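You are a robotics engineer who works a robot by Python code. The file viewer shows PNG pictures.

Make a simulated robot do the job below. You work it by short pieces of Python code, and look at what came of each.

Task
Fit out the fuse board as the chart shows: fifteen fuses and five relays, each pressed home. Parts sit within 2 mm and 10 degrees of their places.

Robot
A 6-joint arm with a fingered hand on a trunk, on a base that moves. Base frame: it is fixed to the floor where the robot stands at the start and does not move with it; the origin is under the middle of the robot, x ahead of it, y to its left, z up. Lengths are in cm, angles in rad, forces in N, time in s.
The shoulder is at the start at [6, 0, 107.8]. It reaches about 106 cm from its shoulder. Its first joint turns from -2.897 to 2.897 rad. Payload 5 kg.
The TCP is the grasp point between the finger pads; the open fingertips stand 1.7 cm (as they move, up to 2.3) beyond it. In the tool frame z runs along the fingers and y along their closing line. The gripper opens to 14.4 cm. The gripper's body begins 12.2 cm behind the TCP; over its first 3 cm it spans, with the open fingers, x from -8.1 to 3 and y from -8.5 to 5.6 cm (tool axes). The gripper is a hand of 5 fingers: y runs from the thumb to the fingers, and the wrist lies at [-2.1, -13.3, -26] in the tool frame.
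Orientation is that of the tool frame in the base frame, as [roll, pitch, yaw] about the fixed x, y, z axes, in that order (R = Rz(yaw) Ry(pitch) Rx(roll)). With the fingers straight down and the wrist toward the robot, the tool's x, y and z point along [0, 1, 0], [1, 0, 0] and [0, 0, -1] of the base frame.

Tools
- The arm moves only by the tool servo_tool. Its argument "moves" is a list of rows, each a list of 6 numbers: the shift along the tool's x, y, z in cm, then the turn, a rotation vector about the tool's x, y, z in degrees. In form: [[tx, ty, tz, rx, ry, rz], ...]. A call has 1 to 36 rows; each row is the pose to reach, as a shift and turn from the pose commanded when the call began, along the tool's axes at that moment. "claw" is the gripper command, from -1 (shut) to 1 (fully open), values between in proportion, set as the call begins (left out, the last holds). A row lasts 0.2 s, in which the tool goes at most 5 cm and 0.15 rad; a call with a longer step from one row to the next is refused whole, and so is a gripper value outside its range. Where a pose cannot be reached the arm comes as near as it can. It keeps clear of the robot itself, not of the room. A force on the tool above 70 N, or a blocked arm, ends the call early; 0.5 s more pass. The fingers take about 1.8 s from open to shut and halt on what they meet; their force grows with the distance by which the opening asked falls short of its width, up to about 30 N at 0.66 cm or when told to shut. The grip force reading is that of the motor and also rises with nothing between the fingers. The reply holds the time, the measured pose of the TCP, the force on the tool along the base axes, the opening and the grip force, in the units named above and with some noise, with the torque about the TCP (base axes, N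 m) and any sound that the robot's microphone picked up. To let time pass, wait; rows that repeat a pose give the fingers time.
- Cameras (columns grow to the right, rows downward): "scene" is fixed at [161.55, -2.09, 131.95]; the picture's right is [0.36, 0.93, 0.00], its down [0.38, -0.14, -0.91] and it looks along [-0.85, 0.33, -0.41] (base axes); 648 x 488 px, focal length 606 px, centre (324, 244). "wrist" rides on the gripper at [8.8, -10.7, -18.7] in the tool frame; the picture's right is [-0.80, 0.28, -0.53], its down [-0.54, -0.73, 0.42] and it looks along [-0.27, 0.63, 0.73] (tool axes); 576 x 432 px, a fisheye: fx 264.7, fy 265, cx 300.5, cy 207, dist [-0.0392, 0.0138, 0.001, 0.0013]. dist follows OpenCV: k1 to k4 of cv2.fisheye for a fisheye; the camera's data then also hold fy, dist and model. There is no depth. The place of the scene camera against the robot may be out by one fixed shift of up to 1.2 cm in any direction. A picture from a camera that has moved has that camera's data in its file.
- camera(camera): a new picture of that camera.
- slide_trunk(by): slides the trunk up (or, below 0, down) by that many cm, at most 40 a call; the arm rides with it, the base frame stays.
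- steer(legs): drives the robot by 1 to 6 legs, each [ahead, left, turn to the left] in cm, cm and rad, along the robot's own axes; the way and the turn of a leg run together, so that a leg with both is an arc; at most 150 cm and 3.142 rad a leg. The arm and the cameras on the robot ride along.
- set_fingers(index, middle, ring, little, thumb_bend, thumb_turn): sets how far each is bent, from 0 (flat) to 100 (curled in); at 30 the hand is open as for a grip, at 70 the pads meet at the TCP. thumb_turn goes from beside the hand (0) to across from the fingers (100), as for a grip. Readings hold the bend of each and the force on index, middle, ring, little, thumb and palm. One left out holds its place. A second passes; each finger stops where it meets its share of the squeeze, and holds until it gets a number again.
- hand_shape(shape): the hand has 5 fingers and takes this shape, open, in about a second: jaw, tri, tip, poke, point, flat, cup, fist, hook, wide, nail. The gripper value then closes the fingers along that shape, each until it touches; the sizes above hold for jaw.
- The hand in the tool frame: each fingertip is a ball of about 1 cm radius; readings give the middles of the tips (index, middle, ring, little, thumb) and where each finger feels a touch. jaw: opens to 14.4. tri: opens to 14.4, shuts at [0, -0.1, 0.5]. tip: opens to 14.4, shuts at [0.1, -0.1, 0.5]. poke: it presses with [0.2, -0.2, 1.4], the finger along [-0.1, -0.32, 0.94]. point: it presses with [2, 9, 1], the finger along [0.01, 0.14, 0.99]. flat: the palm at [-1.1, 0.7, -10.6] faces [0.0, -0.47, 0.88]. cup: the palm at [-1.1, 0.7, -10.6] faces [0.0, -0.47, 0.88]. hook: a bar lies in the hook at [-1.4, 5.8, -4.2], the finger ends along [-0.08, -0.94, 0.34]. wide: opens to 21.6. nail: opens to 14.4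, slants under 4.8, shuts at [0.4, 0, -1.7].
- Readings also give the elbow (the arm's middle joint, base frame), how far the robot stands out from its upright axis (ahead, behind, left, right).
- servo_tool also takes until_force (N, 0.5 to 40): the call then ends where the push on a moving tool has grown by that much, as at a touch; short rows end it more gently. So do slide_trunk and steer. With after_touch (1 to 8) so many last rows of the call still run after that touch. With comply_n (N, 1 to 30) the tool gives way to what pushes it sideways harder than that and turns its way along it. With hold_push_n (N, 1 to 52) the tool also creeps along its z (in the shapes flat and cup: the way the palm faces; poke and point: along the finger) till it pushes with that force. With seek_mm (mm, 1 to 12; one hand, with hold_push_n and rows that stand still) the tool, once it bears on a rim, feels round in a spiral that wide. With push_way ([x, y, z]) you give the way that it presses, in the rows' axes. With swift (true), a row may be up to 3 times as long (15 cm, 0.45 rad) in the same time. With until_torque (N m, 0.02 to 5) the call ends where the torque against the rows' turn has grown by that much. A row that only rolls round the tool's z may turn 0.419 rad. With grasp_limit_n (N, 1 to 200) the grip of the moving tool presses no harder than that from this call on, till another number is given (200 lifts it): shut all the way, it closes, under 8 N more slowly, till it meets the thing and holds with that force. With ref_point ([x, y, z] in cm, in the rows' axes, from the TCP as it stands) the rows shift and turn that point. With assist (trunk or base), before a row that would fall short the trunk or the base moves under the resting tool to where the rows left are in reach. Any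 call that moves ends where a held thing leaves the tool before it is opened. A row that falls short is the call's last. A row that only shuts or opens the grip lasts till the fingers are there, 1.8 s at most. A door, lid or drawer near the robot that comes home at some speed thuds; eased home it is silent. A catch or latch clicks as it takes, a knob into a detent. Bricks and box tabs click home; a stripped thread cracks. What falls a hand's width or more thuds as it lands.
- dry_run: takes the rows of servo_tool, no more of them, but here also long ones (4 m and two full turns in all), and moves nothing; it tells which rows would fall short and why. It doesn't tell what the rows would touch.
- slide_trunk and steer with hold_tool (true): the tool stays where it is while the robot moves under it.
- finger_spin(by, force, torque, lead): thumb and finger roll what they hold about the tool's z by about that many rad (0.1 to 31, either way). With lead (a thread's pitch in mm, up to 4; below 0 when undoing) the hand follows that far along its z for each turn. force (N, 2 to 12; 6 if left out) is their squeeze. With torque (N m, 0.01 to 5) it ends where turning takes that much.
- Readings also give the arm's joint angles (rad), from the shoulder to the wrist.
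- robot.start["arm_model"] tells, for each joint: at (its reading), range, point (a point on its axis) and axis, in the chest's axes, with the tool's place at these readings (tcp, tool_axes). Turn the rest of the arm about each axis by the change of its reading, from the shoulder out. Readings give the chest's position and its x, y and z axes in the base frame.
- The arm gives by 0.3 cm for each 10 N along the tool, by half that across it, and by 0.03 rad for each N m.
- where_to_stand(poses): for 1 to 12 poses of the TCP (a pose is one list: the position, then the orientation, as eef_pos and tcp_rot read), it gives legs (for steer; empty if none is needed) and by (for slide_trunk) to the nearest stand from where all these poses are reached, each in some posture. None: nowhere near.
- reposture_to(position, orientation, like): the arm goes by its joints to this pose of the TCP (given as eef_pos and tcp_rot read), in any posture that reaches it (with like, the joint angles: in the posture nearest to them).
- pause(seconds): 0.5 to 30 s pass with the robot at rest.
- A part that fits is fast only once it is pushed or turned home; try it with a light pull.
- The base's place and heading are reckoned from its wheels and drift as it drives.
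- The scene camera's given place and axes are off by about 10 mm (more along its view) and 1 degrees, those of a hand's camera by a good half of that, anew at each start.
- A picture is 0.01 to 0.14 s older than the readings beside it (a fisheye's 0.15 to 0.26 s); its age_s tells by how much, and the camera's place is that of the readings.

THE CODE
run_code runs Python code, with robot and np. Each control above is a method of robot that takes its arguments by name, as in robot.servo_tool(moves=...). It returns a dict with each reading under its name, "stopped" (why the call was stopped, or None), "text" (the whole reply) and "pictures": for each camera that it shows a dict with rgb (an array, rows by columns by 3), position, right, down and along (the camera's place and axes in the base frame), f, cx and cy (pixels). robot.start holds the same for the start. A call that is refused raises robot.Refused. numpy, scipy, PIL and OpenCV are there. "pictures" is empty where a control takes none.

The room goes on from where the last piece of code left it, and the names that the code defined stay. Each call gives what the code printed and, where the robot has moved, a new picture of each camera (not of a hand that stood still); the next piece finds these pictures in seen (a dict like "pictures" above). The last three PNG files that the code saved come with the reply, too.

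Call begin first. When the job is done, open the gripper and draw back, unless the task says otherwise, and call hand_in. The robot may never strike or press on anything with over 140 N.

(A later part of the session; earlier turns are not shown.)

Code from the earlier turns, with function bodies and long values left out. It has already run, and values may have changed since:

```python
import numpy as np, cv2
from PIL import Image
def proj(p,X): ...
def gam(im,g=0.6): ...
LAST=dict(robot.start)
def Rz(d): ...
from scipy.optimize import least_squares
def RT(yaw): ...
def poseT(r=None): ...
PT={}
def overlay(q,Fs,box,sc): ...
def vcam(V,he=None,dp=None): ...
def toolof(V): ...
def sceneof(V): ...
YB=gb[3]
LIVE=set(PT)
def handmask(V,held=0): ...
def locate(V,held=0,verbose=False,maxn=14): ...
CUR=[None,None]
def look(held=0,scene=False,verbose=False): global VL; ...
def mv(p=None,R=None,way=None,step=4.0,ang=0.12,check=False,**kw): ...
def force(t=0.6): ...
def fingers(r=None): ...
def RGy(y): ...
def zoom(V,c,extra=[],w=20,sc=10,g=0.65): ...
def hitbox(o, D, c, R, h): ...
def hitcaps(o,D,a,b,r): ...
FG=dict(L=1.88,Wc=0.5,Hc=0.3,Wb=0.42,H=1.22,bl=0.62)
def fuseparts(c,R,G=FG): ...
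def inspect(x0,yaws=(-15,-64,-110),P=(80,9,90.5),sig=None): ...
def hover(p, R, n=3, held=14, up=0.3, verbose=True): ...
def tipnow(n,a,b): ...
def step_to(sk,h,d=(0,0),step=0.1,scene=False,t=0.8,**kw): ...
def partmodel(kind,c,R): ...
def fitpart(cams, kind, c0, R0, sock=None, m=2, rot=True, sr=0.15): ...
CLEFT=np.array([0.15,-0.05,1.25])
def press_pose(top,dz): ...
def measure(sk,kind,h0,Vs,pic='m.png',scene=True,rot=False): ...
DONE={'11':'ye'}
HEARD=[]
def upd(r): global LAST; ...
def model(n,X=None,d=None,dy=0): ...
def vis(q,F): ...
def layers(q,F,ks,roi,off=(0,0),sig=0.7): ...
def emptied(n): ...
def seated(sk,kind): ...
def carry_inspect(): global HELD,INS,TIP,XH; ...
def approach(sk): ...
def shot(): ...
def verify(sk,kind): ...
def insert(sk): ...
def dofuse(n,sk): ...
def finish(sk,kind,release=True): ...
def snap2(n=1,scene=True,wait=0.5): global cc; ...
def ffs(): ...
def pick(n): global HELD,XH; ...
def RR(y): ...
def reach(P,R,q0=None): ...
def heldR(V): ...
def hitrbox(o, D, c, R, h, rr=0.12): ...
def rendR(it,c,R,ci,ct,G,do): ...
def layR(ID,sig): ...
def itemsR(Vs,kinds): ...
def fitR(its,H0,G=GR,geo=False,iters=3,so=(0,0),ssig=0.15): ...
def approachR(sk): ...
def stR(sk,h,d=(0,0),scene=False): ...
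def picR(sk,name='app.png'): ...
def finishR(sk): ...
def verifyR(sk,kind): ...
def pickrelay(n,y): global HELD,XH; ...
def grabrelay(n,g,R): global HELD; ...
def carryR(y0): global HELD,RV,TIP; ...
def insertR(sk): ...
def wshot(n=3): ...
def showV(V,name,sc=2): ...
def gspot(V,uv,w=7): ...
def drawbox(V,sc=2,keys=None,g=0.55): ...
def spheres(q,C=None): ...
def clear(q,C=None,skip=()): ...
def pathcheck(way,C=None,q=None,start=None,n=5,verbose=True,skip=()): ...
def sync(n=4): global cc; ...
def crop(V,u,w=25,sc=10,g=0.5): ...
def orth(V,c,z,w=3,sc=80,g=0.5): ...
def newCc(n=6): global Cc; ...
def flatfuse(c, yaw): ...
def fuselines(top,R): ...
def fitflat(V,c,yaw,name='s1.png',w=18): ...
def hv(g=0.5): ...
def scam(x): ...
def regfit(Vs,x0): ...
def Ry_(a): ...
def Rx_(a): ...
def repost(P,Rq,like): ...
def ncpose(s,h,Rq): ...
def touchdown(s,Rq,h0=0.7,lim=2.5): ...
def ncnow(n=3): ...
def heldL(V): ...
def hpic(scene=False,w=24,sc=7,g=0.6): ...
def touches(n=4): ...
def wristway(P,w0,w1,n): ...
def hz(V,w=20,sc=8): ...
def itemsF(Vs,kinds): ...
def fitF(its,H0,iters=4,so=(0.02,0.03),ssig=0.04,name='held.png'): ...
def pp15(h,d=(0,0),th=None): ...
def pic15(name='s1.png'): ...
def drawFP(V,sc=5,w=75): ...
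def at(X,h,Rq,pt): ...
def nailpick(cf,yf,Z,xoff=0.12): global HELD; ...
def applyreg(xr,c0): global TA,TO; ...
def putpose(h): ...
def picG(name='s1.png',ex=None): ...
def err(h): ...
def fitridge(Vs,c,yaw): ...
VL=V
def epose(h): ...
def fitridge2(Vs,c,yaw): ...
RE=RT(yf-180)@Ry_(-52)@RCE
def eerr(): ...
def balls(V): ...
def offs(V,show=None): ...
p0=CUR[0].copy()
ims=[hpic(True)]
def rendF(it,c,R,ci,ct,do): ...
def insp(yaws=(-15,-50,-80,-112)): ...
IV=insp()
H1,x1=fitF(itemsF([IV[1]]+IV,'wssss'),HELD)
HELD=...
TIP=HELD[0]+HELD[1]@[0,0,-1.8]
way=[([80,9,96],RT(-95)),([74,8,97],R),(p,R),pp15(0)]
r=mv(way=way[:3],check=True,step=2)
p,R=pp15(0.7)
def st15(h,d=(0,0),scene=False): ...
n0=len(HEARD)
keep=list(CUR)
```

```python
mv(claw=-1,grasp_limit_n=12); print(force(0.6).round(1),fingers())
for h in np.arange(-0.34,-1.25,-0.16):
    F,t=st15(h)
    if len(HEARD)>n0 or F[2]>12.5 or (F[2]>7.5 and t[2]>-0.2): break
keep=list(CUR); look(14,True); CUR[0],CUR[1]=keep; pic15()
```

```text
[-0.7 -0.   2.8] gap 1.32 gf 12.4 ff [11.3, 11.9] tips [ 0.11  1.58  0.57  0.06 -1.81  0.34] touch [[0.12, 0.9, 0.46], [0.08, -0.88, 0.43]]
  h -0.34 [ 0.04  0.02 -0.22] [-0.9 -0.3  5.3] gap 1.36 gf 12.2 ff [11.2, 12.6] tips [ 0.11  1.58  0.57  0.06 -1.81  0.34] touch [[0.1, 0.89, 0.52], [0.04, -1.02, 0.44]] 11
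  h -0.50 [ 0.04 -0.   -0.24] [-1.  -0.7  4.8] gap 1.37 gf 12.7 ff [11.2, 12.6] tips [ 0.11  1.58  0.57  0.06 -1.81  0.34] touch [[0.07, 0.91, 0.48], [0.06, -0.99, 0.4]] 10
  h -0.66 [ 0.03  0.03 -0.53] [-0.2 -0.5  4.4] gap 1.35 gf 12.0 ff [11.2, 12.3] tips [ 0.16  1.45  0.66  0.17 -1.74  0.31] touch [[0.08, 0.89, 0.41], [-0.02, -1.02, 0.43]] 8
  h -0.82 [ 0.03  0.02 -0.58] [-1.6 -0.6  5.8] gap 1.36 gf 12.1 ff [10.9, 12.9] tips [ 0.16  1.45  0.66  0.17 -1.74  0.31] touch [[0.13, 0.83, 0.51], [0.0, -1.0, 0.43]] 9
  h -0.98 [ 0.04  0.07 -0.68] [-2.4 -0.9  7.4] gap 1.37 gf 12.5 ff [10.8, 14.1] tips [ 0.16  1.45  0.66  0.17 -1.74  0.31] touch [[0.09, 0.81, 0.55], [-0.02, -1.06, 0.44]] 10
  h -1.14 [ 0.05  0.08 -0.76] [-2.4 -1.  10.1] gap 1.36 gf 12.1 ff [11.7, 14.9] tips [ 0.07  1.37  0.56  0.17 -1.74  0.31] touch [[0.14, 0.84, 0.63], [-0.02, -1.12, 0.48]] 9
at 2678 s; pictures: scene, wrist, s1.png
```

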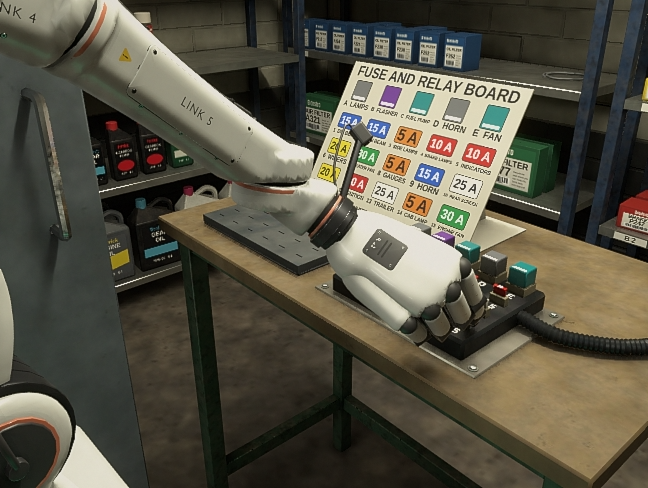

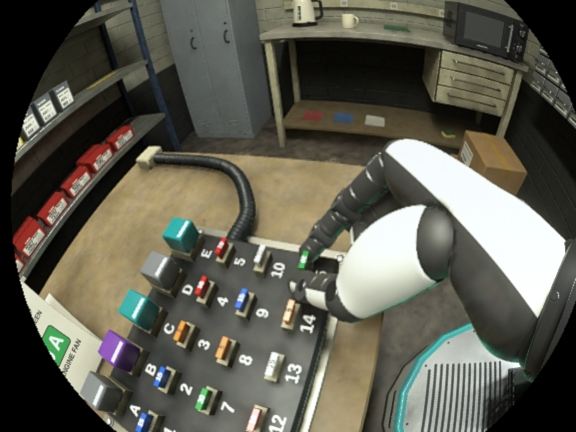

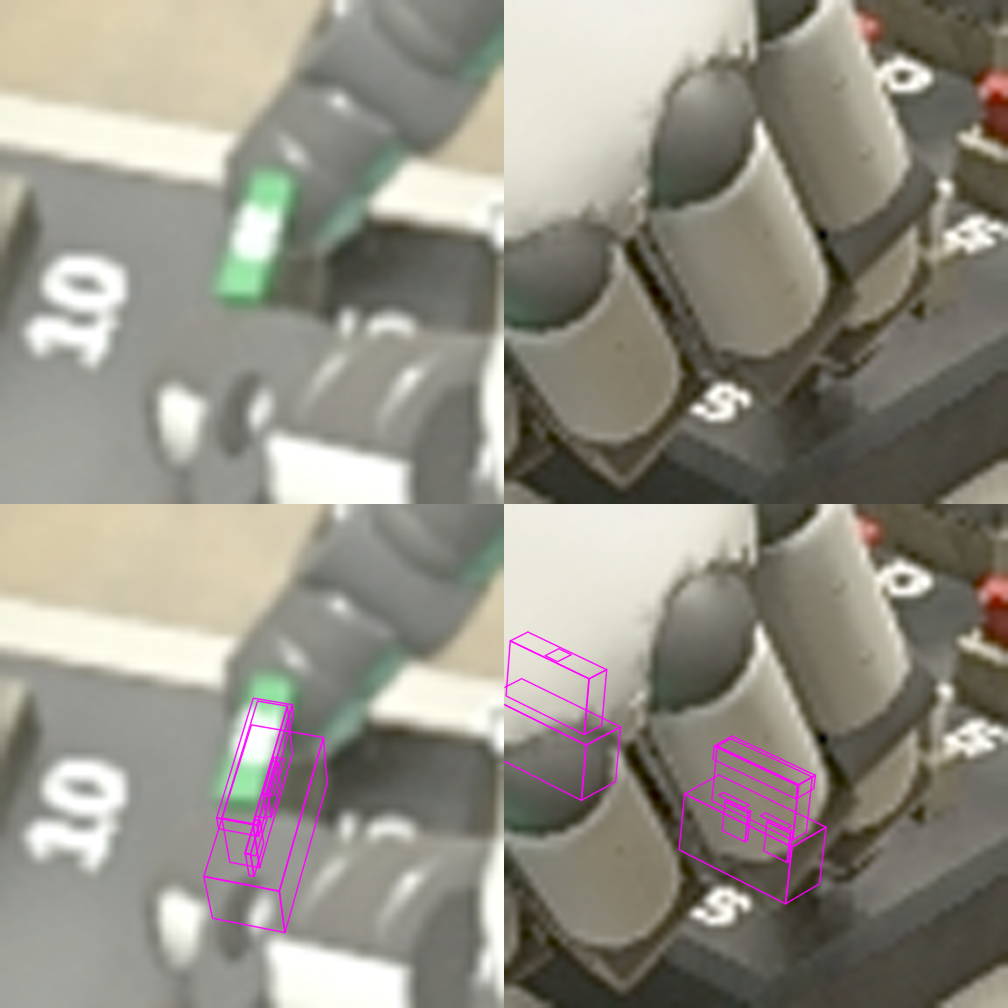

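```python
def capheight(V):
    q=vcam(V); X=PT['15']+[0,0,1.5]; k=proj(q,X)[0].astype(int); w=14; f=q['rgb'][k[1]-w:k[1]+w,k[0]-w:k[0]+w].astype(float)
    s=np.clip(f.min(-1)-150,0,None); Y,Xx=np.mgrid[k[1]-w:k[1]+w,k[0]-w:k[0]+w]; s*=np.hypot(Xx-k[0],Y-k[1])<8; uv=np.array([(s*Xx).sum(),(s*Y).sum()])/s.sum()
    r=least_squares(lambda x:proj(q,PT['15']+Rz(YB)@[0,x[0],x[1]])[0]-uv,[0,1.5]); print('label at',uv.round(1),'v, height',r.x.round(2))
    for n in('14','9','7'):
        print(n,'px per cm of height',(proj(q,PT[n]+[0,0,1.72])[0]-proj(q,PT[n]+[0,0,0.72])[0]).round(1))
    return r.x
V=snap2(3,False); locate(V,14); capheight(V)
Image.fromarray(np.hstack([zoom(V,PT['15']+[0,0,1.4],e,w=18,sc=10,g=0.8) for e in([],[fuselines(PT['15']+[0,0,1.8],Rz(YB))[:5]],[fuselines(PT['15']+[0,0,1.5],Rz(YB))[:5]],[fuselines(PT['15']+[0,0,1.22],Rz(YB))[:5]])])).save('s1.png'); print(force(0.6).round(1),fingers())
```

```text
label at [303.  258.8] v, height [0.   1.69]
14 px per cm of height [-1.5 -4.5]
9 px per cm of height [-3.2 -4.9]
7 px per cm of height [-5.4 -1. ]
[-0.9 -0.1  8.6] gap 1.37 gf 12.3 ff [11.9, 13.5] tips [ 0.07  1.37  0.56  0.17 -1.74  0.31] touch [[0.11, 0.8, 0.61], [-0.06, -1.08, 0.54]]
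at 2680 s; pictures: scene, wrist, s1.png
```

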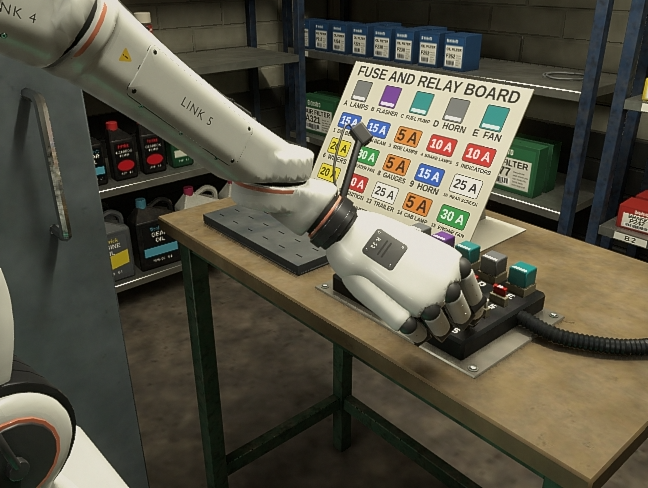

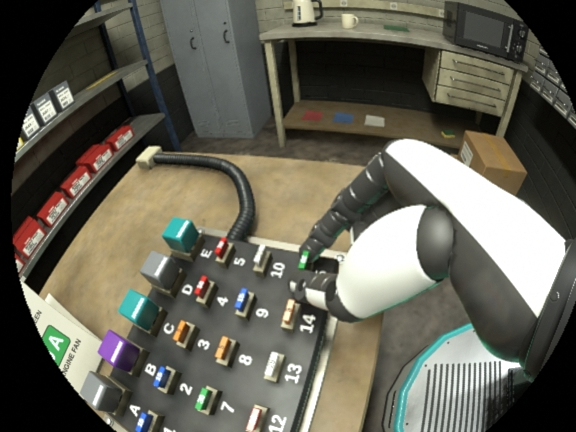

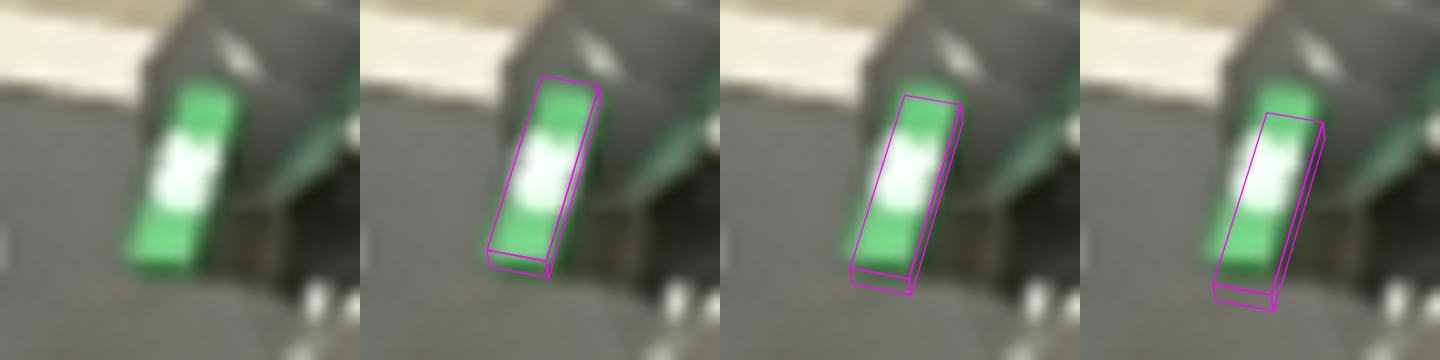

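```python
mv(claw=-1,grasp_limit_n=6); print(force(0.6).round(1),fingers())
for h in(-0.95,-0.8,-0.68,-0.56,-0.44):
    F,t=st15(h); capheight_=None
    q=vcam(VL); X=PT['15']+[0,0,1.5]; k=proj(q,X)[0].astype(int); w=14; f=q['rgb'][k[1]-w:k[1]+w,k[0]-w:k[0]+w].astype(float); s=np.clip(f.min(-1)-150,0,None); Y,Xx=np.mgrid[k[1]-w:k[1]+w,k[0]-w:k[0]+w]; s*=np.hypot(Xx-k[0],Y-k[1])<8; uv=np.array([(s*Xx).sum(),(s*Y).sum()])/s.sum()
    print('     label',uv.round(1),least_squares(lambda x:proj(q,PT['15']+Rz(YB)@[0,x[0],x[1]])[0]-uv,[0,1.5]).x.round(2))
    if F[2]<0.6: break
print(force(2).round(2))
```

```text
[-0.8  0.   8.1] gap 1.45 gf 6.4 ff [7.3, 9.1] tips [ 0.15  1.53  0.6   0.06 -1.79  0.41] touch [[0.11, 0.95, 0.52], [-0.11, -1.15, 0.58]]
  h -0.95 [ 0.08  0.05 -0.77] [0.  1.1 4.7] gap 1.50 gf 6.1 ff [6.1, 7.1] tips [ 0.17  1.39  0.6   0.02 -1.8   0.24] touch [[0.09, 0.77, 0.56], [-0.09, -1.15, 0.59]] 9
     label [303.1 258.9] [-0.03  1.7 ]
  h -0.80 [ 0.08  0.04 -0.7 ] [-0.   0.6  2.4] gap 1.49 gf 6.1 ff [5.5, 6.3] tips [ 0.1   1.37  0.63  0.01 -1.8   0.33] touch [[0.15, 0.74, 0.61], [-0.1, -1.16, 0.45]] 9
     label [303.2 259.4] [-0.03  1.68]
  h -0.68 [ 0.11  0.04 -0.67] [-0.5  0.5  0.4] gap 1.43 gf 2.8 ff [2.3, 3.2] tips [ 0.16  1.52  0.54 -0.06 -1.88  0.41] touch [[0.08, 0.81, 0.55], [-0.07, -1.18, 0.62]] 8
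     label [303.1 260. ] [-0.03  1.65]
[-0.65  0.72  0.74]
at 2689 s; pictures: scene, wrist
```

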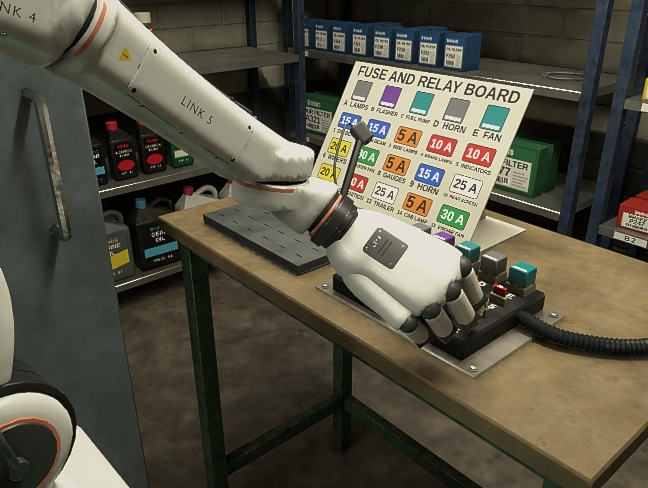

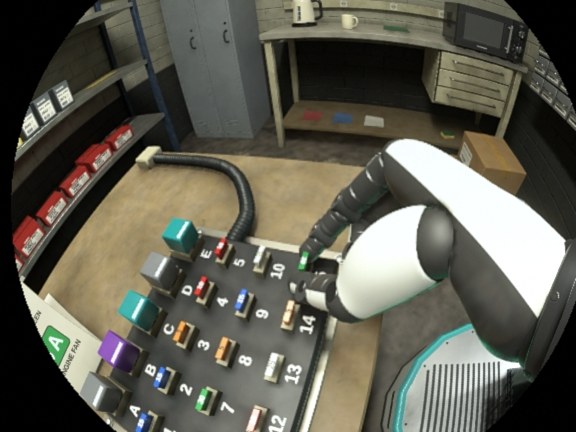

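```python
p0,R0_=CUR[0].copy(),CUR[1]; mv(claw=-0.68,grasp_limit_n=3); print(force(0.8).round(1),fingers())
keep=list(CUR); look(14); CUR[0],CUR[1]=keep; capheight(VL)
r=mv(p0+[0,0,4.5],R0_,step=0.5,until_force=3); print(r['stopped'])
way=[([71,9,98],RT(-80)@Ry_(15)),(PT['15']*[1,1,0]+[8,3,97],RGy(-10))]; r=mv(way=way,check=True,step=2); Vs=[]
V=snap2(2,True); CUR[0],CUR[1]=locate(V); Vs.append(V)
mv(PT['15']*[1,1,0]+[5,-4,97],RGy(25),check=True); V=snap2(2,True); CUR[0],CUR[1]=locate(V); Vs.append(V)
Image.fromarray(np.vstack([np.hstack([zoom(V,PT['15']+[0,0,0.9],e,w=18,sc=9) for e in([],[fuselines(PT['15']+[0,0,1.65],Rz(YB))[:10],model('15')])]) for V in Vs])).save('s1.png')
```

```text
[-0.1 -0.1  0.2] gap 2.27 gf 0.0 ff [0.0, 0.2] tips [-0.04  2.24  0.54  0.03 -2.25  0.4 ] touch None
label at [302.6 259.9] v, height [-0.    1.65]
14 px per cm of height [-1.5 -4.4]
9 px per cm of height [-3.2 -4.8]
7 px per cm of height [-5.4 -0.9]
None
no features
at 2702 s; pictures: scene, wrist, s1.png
```

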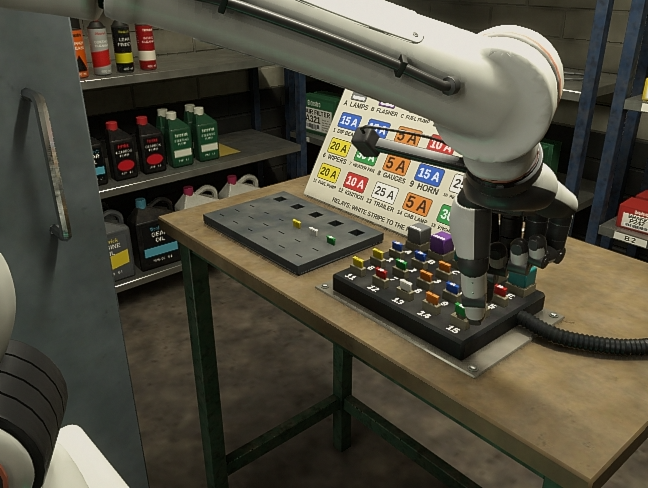

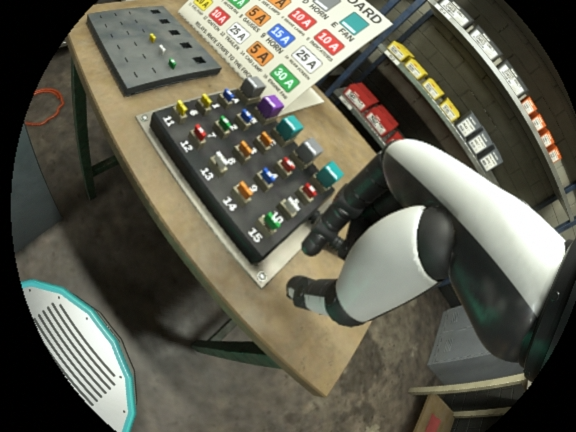

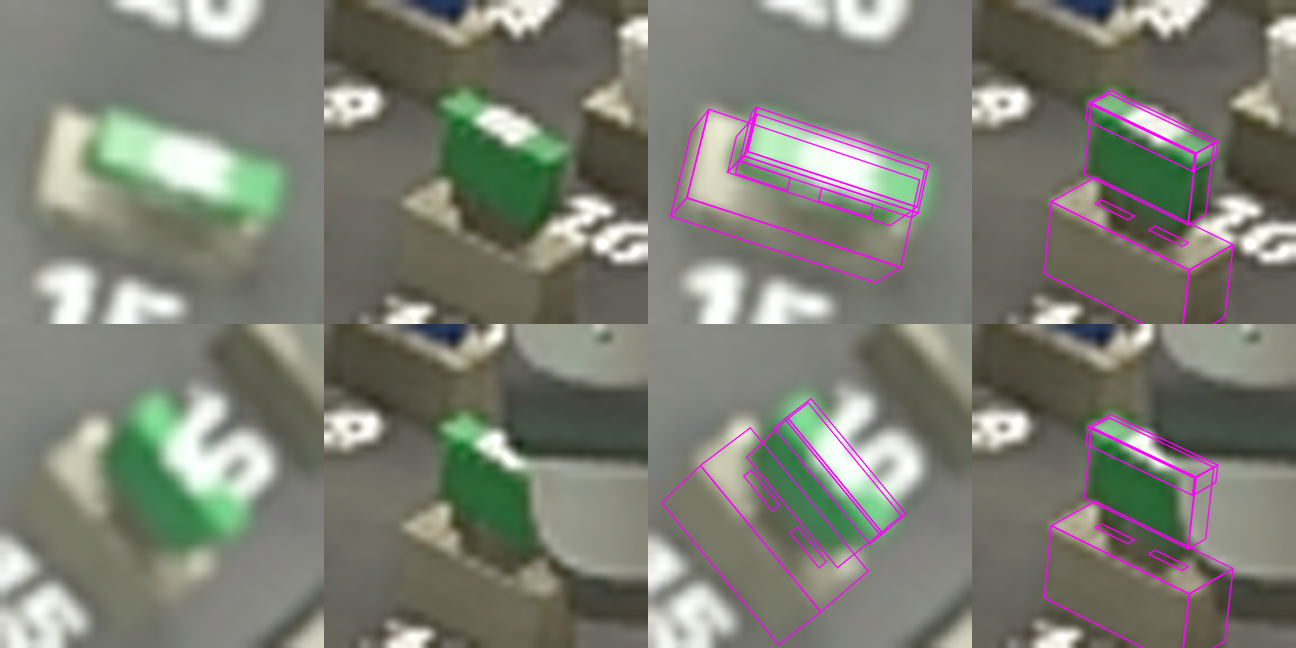

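```python
top=PT['15']+[0,0,1.22]; p,R=press_pose(top,2.2); r=mv(way=[(p+[0,0,2.5],R),(p,R)],check=True,step=1.5,claw=-1,grasp_limit_n=8); force(0.8); print(fingers())
hover(*press_pose(top,1.3),3); n0=len(HEARD); log=[]
for dz in(0.8,0.6,0.45,0.3,0.15,0.0,-0.15,-0.3,-0.45,-0.6,-0.75,-0.9):
    p,R=press_pose(top,dz); r=mv(p,R,step=0.2); F=force(0.6); keep=list(CUR); a,b=look(14); CUR[0],CUR[1]=keep; e=Rz(-YB)@(a+b@CLEFT-top)
    print(dz,e.round(2),F.round(1),fingers())
    if F[2]>17 or np.abs(F[:2]).max()>5: break
mv(p+[0,0,3.5],R,step=0.6); mv(claw=-0.84,grasp_limit_n=3); CUR[0],CUR[1]=poseT(); print(HEARD[n0:]); c=verify('15','gr')
```

```text
gap 0.00 gf 8.4 ff [0.0, 0.1] tips [ 0.27  0.64  0.61 -0.04 -1.04  0.4 ] touch None
hover bias [-0.099 -0.059  0.019] [0.017 0.039 0.022] [-0.17  0.07 -0.37] 5 0.21
0.8 [ 0.02 -0.    0.8 ] [-0.1 -0.2  0.3] gap 0.00 gf 8.0 ff [0.1, 0.0] tips [ 0.27  0.64  0.61 -0.04 -1.04  0.4 ] touch None
0.6 [ 0.   -0.03  0.59] [-0.2  0.   0.4] gap 0.00 gf 8.1 ff [0.1, 0.1] tips [ 0.27  0.64  0.61 -0.04 -1.04  0.4 ] touch None
0.45 [-0.01  0.04  0.47] [0.1 0.7 1.3] gap 0.00 gf 8.6 ff [0.1, 0.1] tips [ 0.27  0.64  0.61 -0.04 -1.04  0.4 ] touch None
0.3 [0.05 0.02 0.39] [0.3 0.6 2.6] gap 0.00 gf 5.3 ff [0.0, 0.0] tips [ 0.27  0.64  0.61  0.06 -1.12  0.43] touch None
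0.15 [0.02 0.04 0.36] [0.9 0.2 5.1] gap 0.00 gf 5.6 ff [8.4, 0.1] tips [ 0.27  0.35  0.52  0.06 -1.12  0.43] touch [[0.23, -0.16, 0.86], None]
0.0 [0.06 0.07 0.36] [-0.2  0.2  6.8] gap 0.00 gf 5.2 ff [9.3, 0.0] tips [ 0.27  0.35  0.52  0.06 -1.12  0.43] touch [[0.24, -0.21, 0.85], None]
-0.15 [0.06 0.07 0.29] [ 0.1 -0.1  8.4] gap 0.00 gf 4.7 ff [10.6, 0.0] tips [ 0.27  0.35  0.52  0.06 -1.12  0.43] touch [[0.24, -0.14, 0.85], None]
-0.3 [0.08 0.04 0.25] [0.6 0.8 9.6] gap 0.00 gf 4.9 ff [11.4, 0.1] tips [ 0.27  0.35  0.52  0.06 -1.12  0.43] touch [[0.16, -0.13, 0.85], None]
  heard snap 2723.7
-0.45 [-0.05  0.1  -0.08] [-0.8  1.9 16.2] gap 0.00 gf 4.9 ff [15.5, 8.4] tips [ 0.27  0.35  0.52  0.06 -1.12  0.43] touch [[0.25, -0.11, 0.99], [0.14, -0.51, 0.9]]
-0.6 [-0.08  0.11 -0.12] [-0.2  1.5 19.4] gap 0.00 gf 5.2 ff [17.4, 9.8] tips [ 0.27  0.35  0.52  0.06 -1.12  0.43] touch [[0.19, -0.03, 0.97], [0.11, -0.46, 0.9]]
[(2723.7, 'snap')]
15 top [-0.095 -0.072  1.342] rot [-0.  0. -0.]
at 2733 s; pictures: scene, wrist, m_15.png
```

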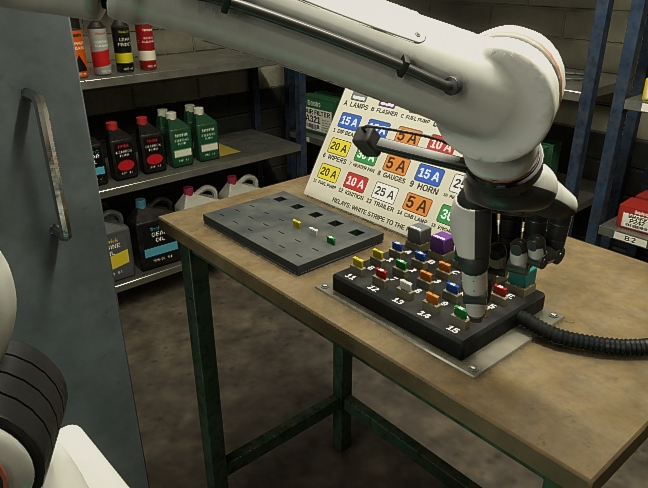

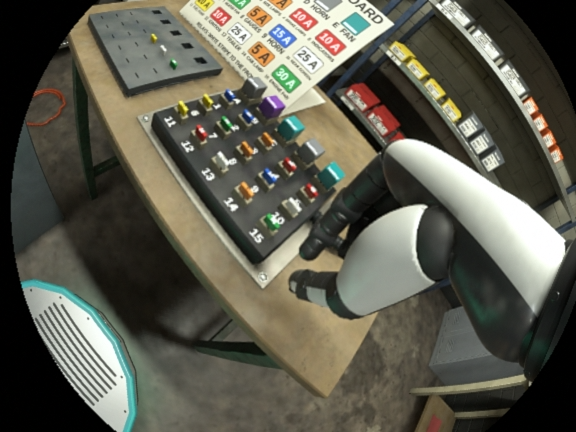

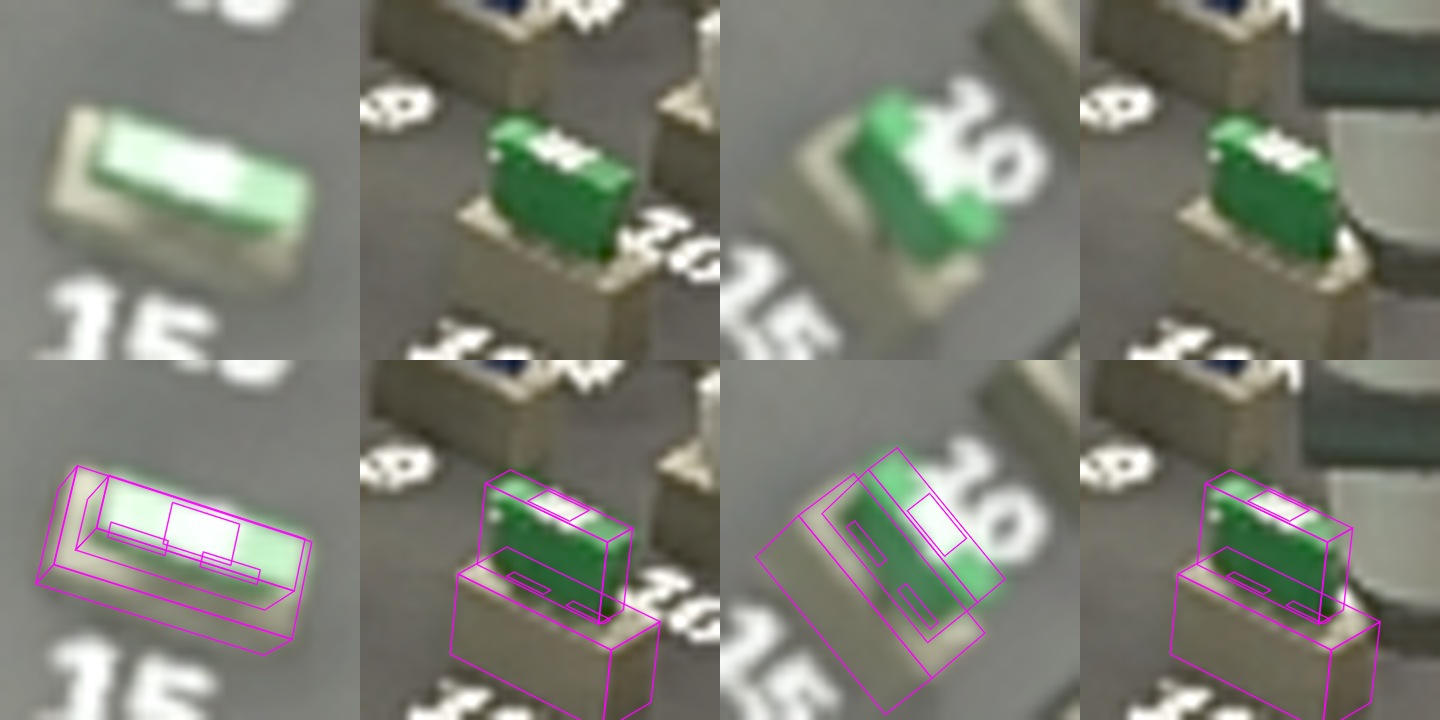

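```python
FVs=[]
for P,y in(([76,17,99],-20),([70,26,100],-10),([64,19,99],5),([77,24,99],20)):
    mv(way=[(CUR[0]*[1,1,0]+[0,0,100],CUR[1]),(P,RGy(y))],check=True); V=snap2(3,False); CUR[0],CUR[1]=locate(V,0,True,maxn=20); FVs.append(V)
mv(way=[([70,12,103],RT(0)),([52,2,112],RT(0))],check=True); VF=snap2(4,True); CUR[0],CUR[1]=toolof(VF)
q=dict(sceneof(VF)); q['rgb']=gam(q['rgb'],0.65)
Image.fromarray(overlay(q,[],(335,215,555,345),6)).save('s1.png'); Image.fromarray(overlay(q,[model('f_'+n) for n in DONE],(335,215,555,345),6)).save('s2.png')
W=vcam(VF); Image.fromarray(cv2.resize(gam(W['rgb'],0.8),None,fx=2.4,fy=2.4,interpolation=cv2.INTER_CUBIC)).save('s3.png'); print(DONE,len(DONE))
```

```text
n 14 rms 0.23 dp [ 0.083 -0.069 -0.035] [-0.035 -0.    -0.033]
n 13 rms 0.21 dp [ 0.027  0.007 -0.041] [ 0.007  0.024 -0.026]
n 15 rms 0.20 dp [ 0.072  0.066 -0.042] [-0.029 -0.008 -0.068]
n 13 rms 0.20 dp [0.042 0.004 0.026] [-0.018 -0.004 -0.06 ]
{'11': 'ye', '6': 'ye', '1': 'bl', '2': 'bl', '9': 'bl', '12': 're', '4': 're', '5': 're', '14': 'or', '8': 'or', '3': 'or', '13': 'wh', '10': 'wh', '7': 'gr', 'B': 'R3', 'E': 'R4', 'D': 'R1', 'C': 'R0', 'A': 'R2', '15': 'gr'} 20
at 2751 s; pictures: scene, wrist, s1.png, s2.png, s3.png
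```

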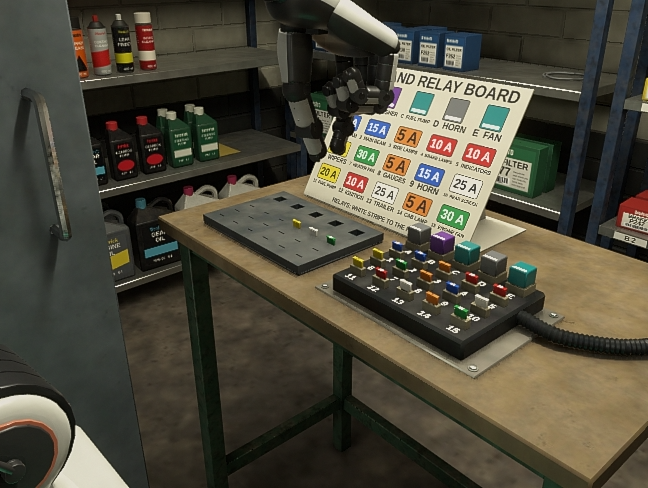

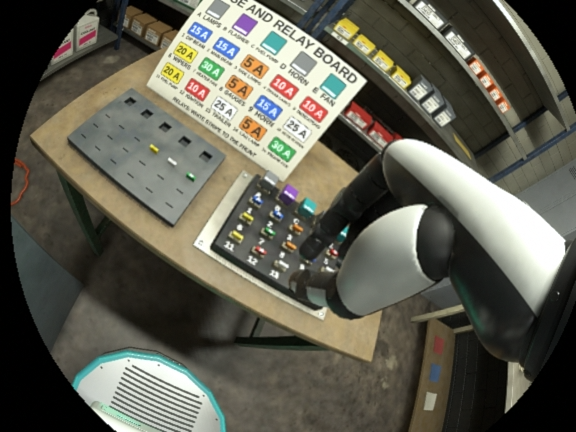

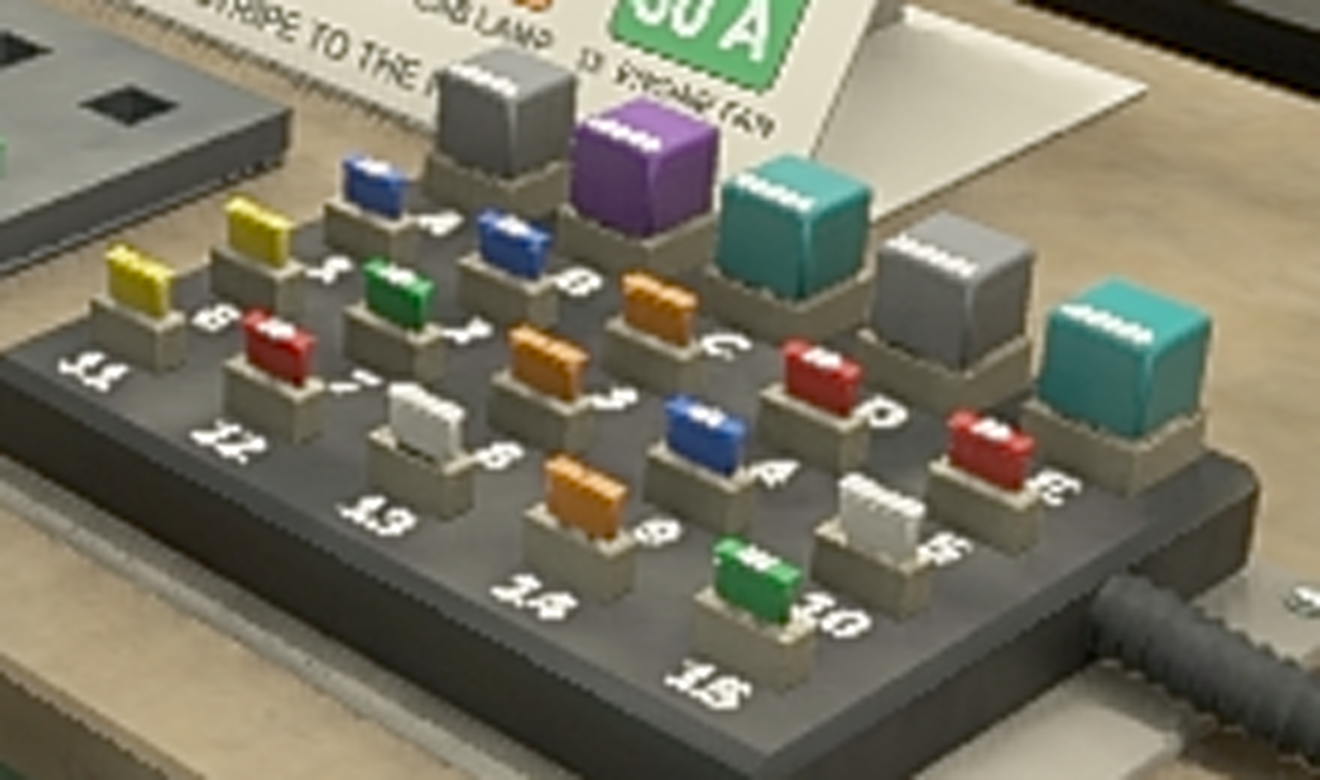

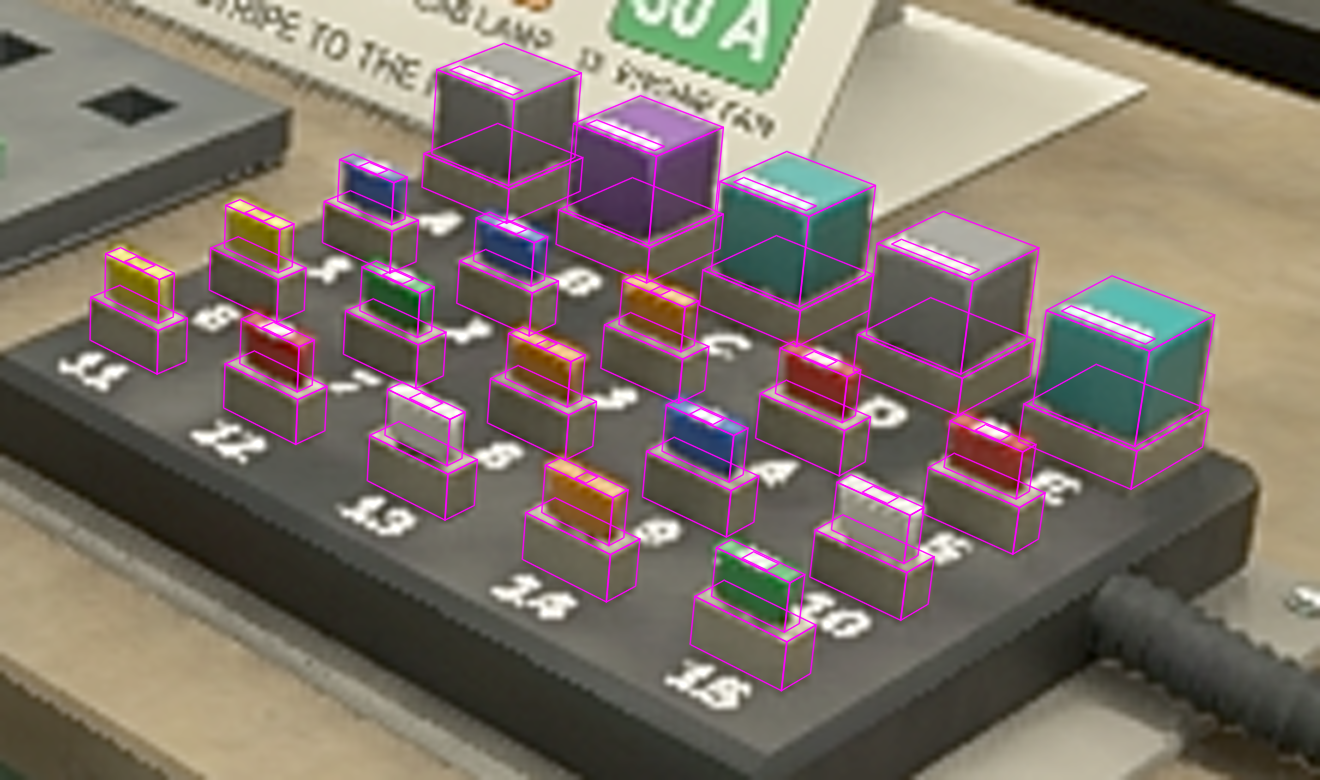

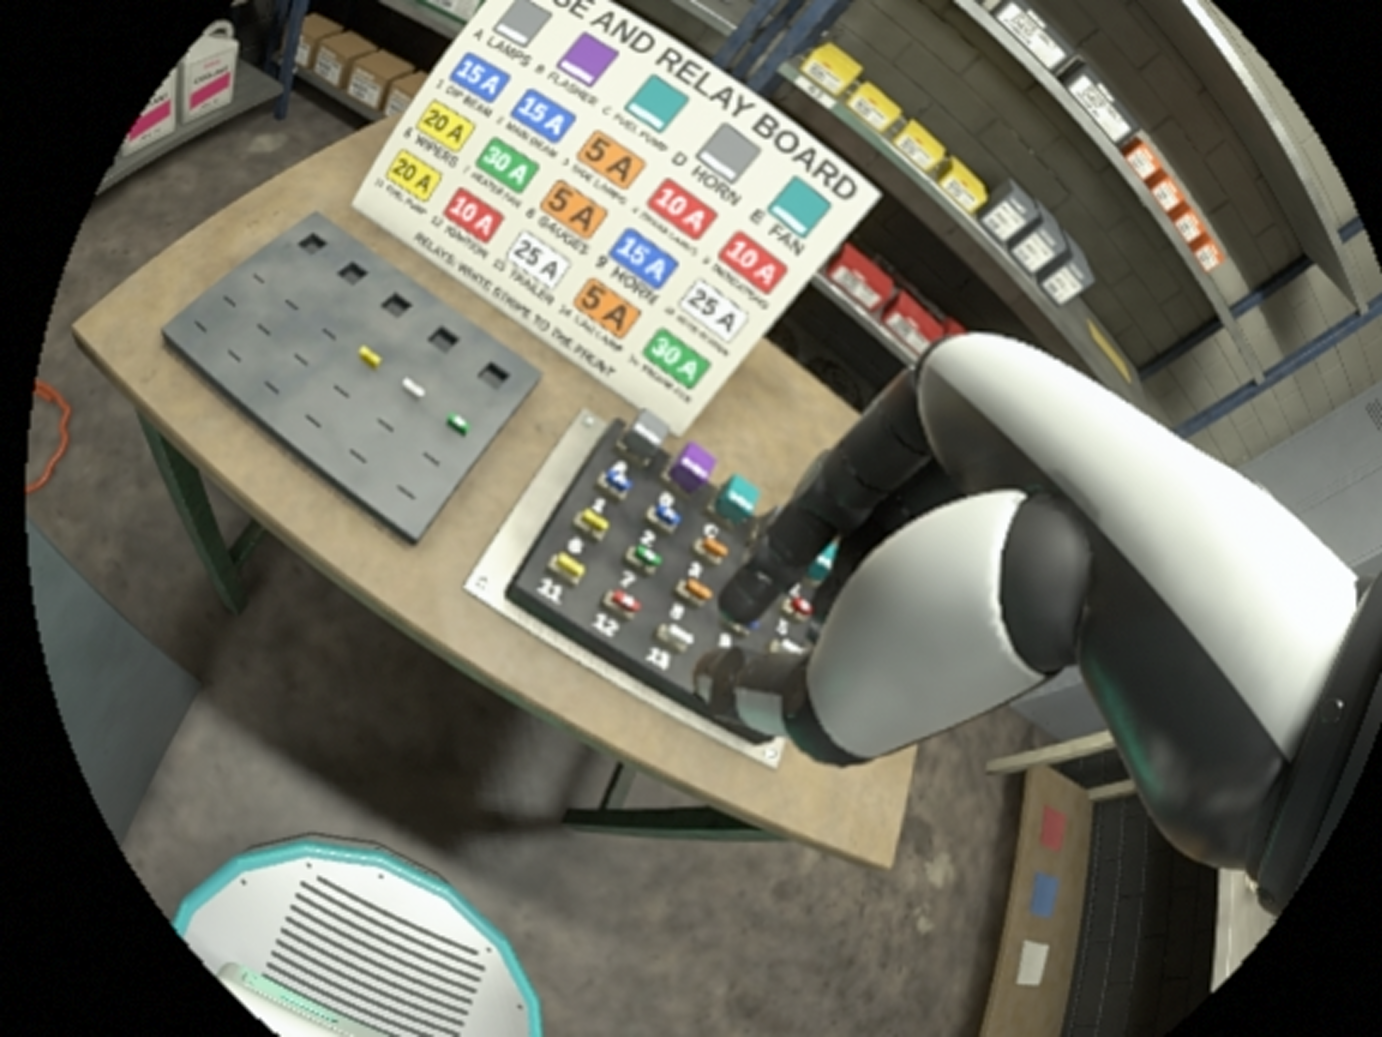

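```python
sc_=sceneof(VF); res={}
for sk in [str(i) for i in range(1,16)]+list('ABCDE'):
    kind=DONE[sk]; h0=2.47 if kind[0]=='R' else 1.22; X=PT[sk]+[0,0,h0]; cams=[(sc_,0.6)]
    for V in FVs:
        q=vcam(V); k=proj(q,X)[0].astype(int); hm=handmask(V,0); m=26 if kind[0]=='R' else 18
        if 40<k[0]<540 and 25<k[1]<405 and np.hypot(k[0]-300,k[1]-207)<245 and not hm[k[1]-m:k[1]+m,k[0]-m:k[0]+m].any(): cams.append((q,0.85))
    c,R=X,Rz(YB)
    for i in range(2): c,R=fitpart(cams,kind,c,R,sk,rot=False)
    res[sk]=(Rz(-YB)@(c-X)); print(sk,kind,len(cams),'off mm',(res[sk]*10).round(1))
Image.fromarray(np.vstack([np.hstack([zoom(V,PT[sk]+[0,0,0.6],w=16,sc=8) for V in(FVs[0],FVs[2])]+[crop(sc_,proj(sc_,PT[sk]+[0,0,0.6])[0],16,8,0.65)]) for sk in('13','10','15')])).save('s1.png')
```

```text
1 bl 3 off mm [ 0.5 -0.   0.3]
2 bl 5 off mm [ 0.4 -0.1  0.3]
3 or 5 off mm [-0.2 -0.2  0.2]
4 re 5 off mm [ 0.6 -0.1  0.3]
5 re 4 off mm [ 0.1 -0.   0.5]
6 ye 2 off mm [-0.1 -0.1 -0. ]
7 gr 4 off mm [ 0.4 -0.3  0.4]
8 or 5 off mm [ 0.4 -0.7  0.2]
9 bl 5 off mm [-0.1 -0.3  0.2]
10 wh 4 off mm [ 0.7 -0.4  0.2]
11 ye 2 off mm [ 0.2 -0.6  0.1]
12 re 2 off mm [ 0.8 -0.7  0.5]
13 wh 4 off mm [-0.  -0.  -0.1]
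14 or 4 off mm [-0.2  0.  -0.2]
15 gr 4 off mm [-0.6 -0.3 -0.1]
A R2 4 off mm [-0.4  0.  -0.3]
B R3 5 off mm [-0.5  0.  -0.2]
C R0 5 off mm [-0.3  0.  -0.2]
D R1 4 off mm [-0.2 -0.6  0.1]
E R4 4 off mm [-0.1  0.   0.1]
at 2751 s; pictures: s1.png
```

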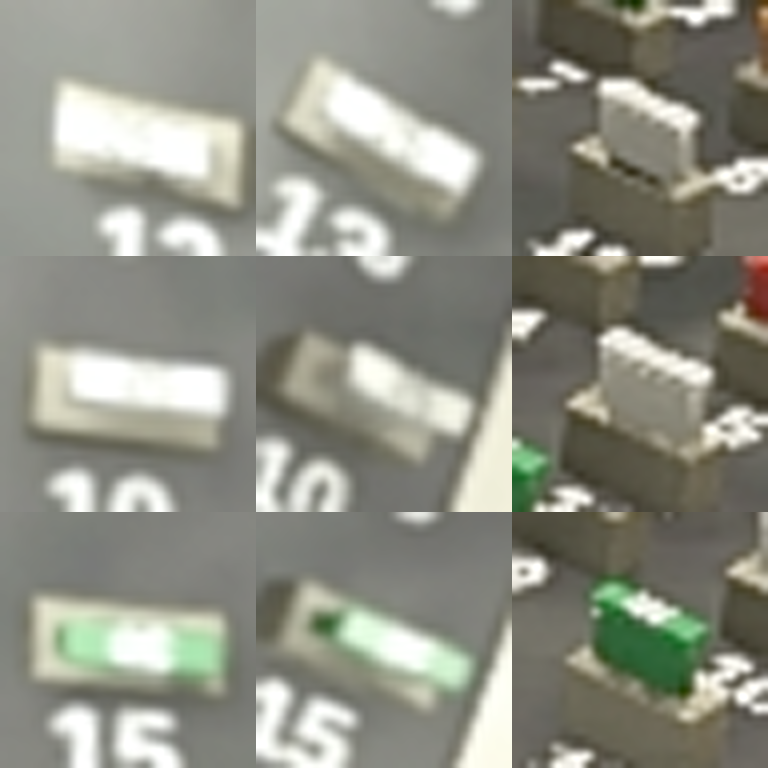

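```python
n0=len(HEARD)
for sk in('14','13','11'):
    top=PT[sk]+[0,0,1.22]; p,R=press_pose(top,2.2); LIVE.discard('f_'+sk)
    r=mv(way=[(CUR[0]*[1,1,0]+[0,0,max(CUR[0][2],97)],CUR[1]),(p+[0,0,2.5],R),(p,R)],check=True,step=2.5,claw=-1,grasp_limit_n=8); force(0.8)
    hover(*press_pose(top,1.0),2,verbose=False); log=[]
    for dz in(0.3,0.0,-0.2,-0.35,-0.5,-0.65,-0.8):
        p,R=press_pose(top,dz); r=mv(p,R,step=0.2); F=force(0.6); keep=list(CUR); a,b=look(14); CUR[0],CUR[1]=keep; log.append((round(float((a+b@CLEFT-top)[2]),2),round(float(F[2]),1)))
        if F[2]>16 or np.abs(F[:2]).max()>5: break
    print(sk,log); mv(p+[0,0,4],R,step=0.6); mv(claw=-0.84,grasp_limit_n=3); look(); LIVE.add('f_'+sk)
print(HEARD[n0:])
mv(way=[(CUR[0]*[1,1,0]+[0,0,102],RT(0)),([52,-2,112],RT(0))],check=True); r=upd(robot.hand_shape(shape='jaw')); mv(claw=1); force(1.0); print(fingers(),LAST['stands out'])
VF2=snap2(4,True); q=dict(sceneof(VF2)); q['rgb']=gam(q['rgb'],0.65); Image.fromarray(overlay(q,[],(275,200,555,345),5)).save('s1.png')
d=np.abs(VF2['scene'].astype(float)-VF['scene']).mean(-1)[220:335,345:545]; print('change on the board',d.mean().round(2),(d>40).sum())
```

```text
14 [(0.31, 0.2), (0.04, 0.9), (-0.02, 3.9), (-0.08, 6.4), (-0.1, 8.0), (-0.09, 10.1), (-0.22, 22.2)]
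13 [(0.27, 0.3), (0.08, 1.5), (-0.02, 3.9), (-0.03, 5.9), (-0.09, 7.8), (-0.14, 10.4), (-0.18, 20.4)]
11 [(0.32, 0.3), (0.08, 1.7), (-0.02, 4.7), (-0.04, 7.1), (-0.05, 8.7), (-0.06, 10.7), (-0.17, 23.1)]
[]
gap 14.09 gf 0.1 ff [0.0, 0.1] tips [ 0.81  8.07  0.47 -0.05 -8.28  0.35] touch None [56.2, 31.9, 31.9, 31.9]
change on the board 0.99 2
at 2828 s; pictures: scene, wrist, s1.png
```

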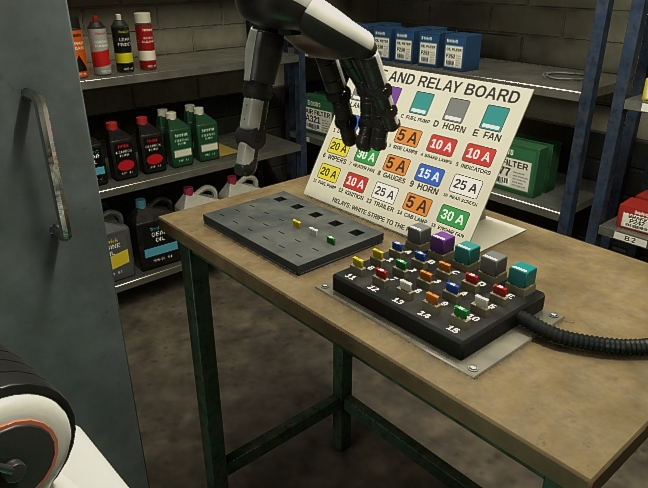

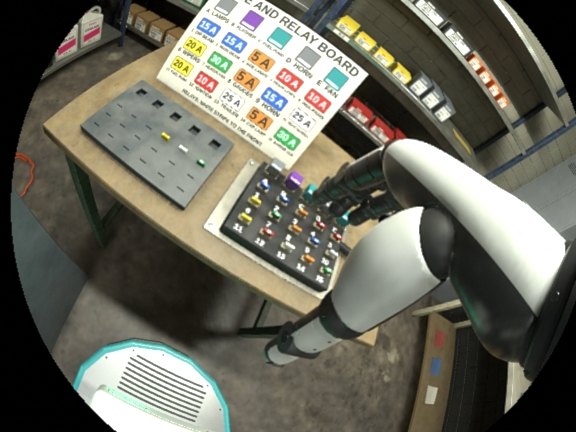

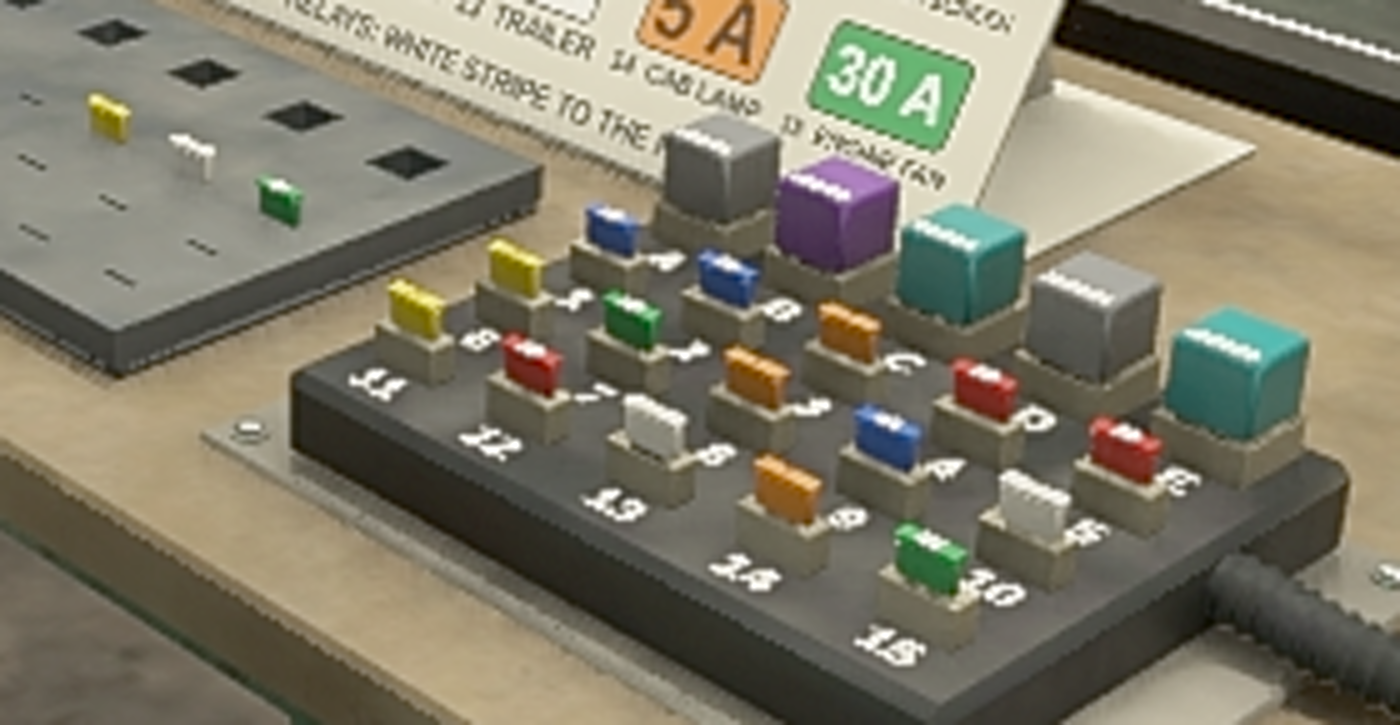

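Request:
hand_in()

```text
Handed in.
```

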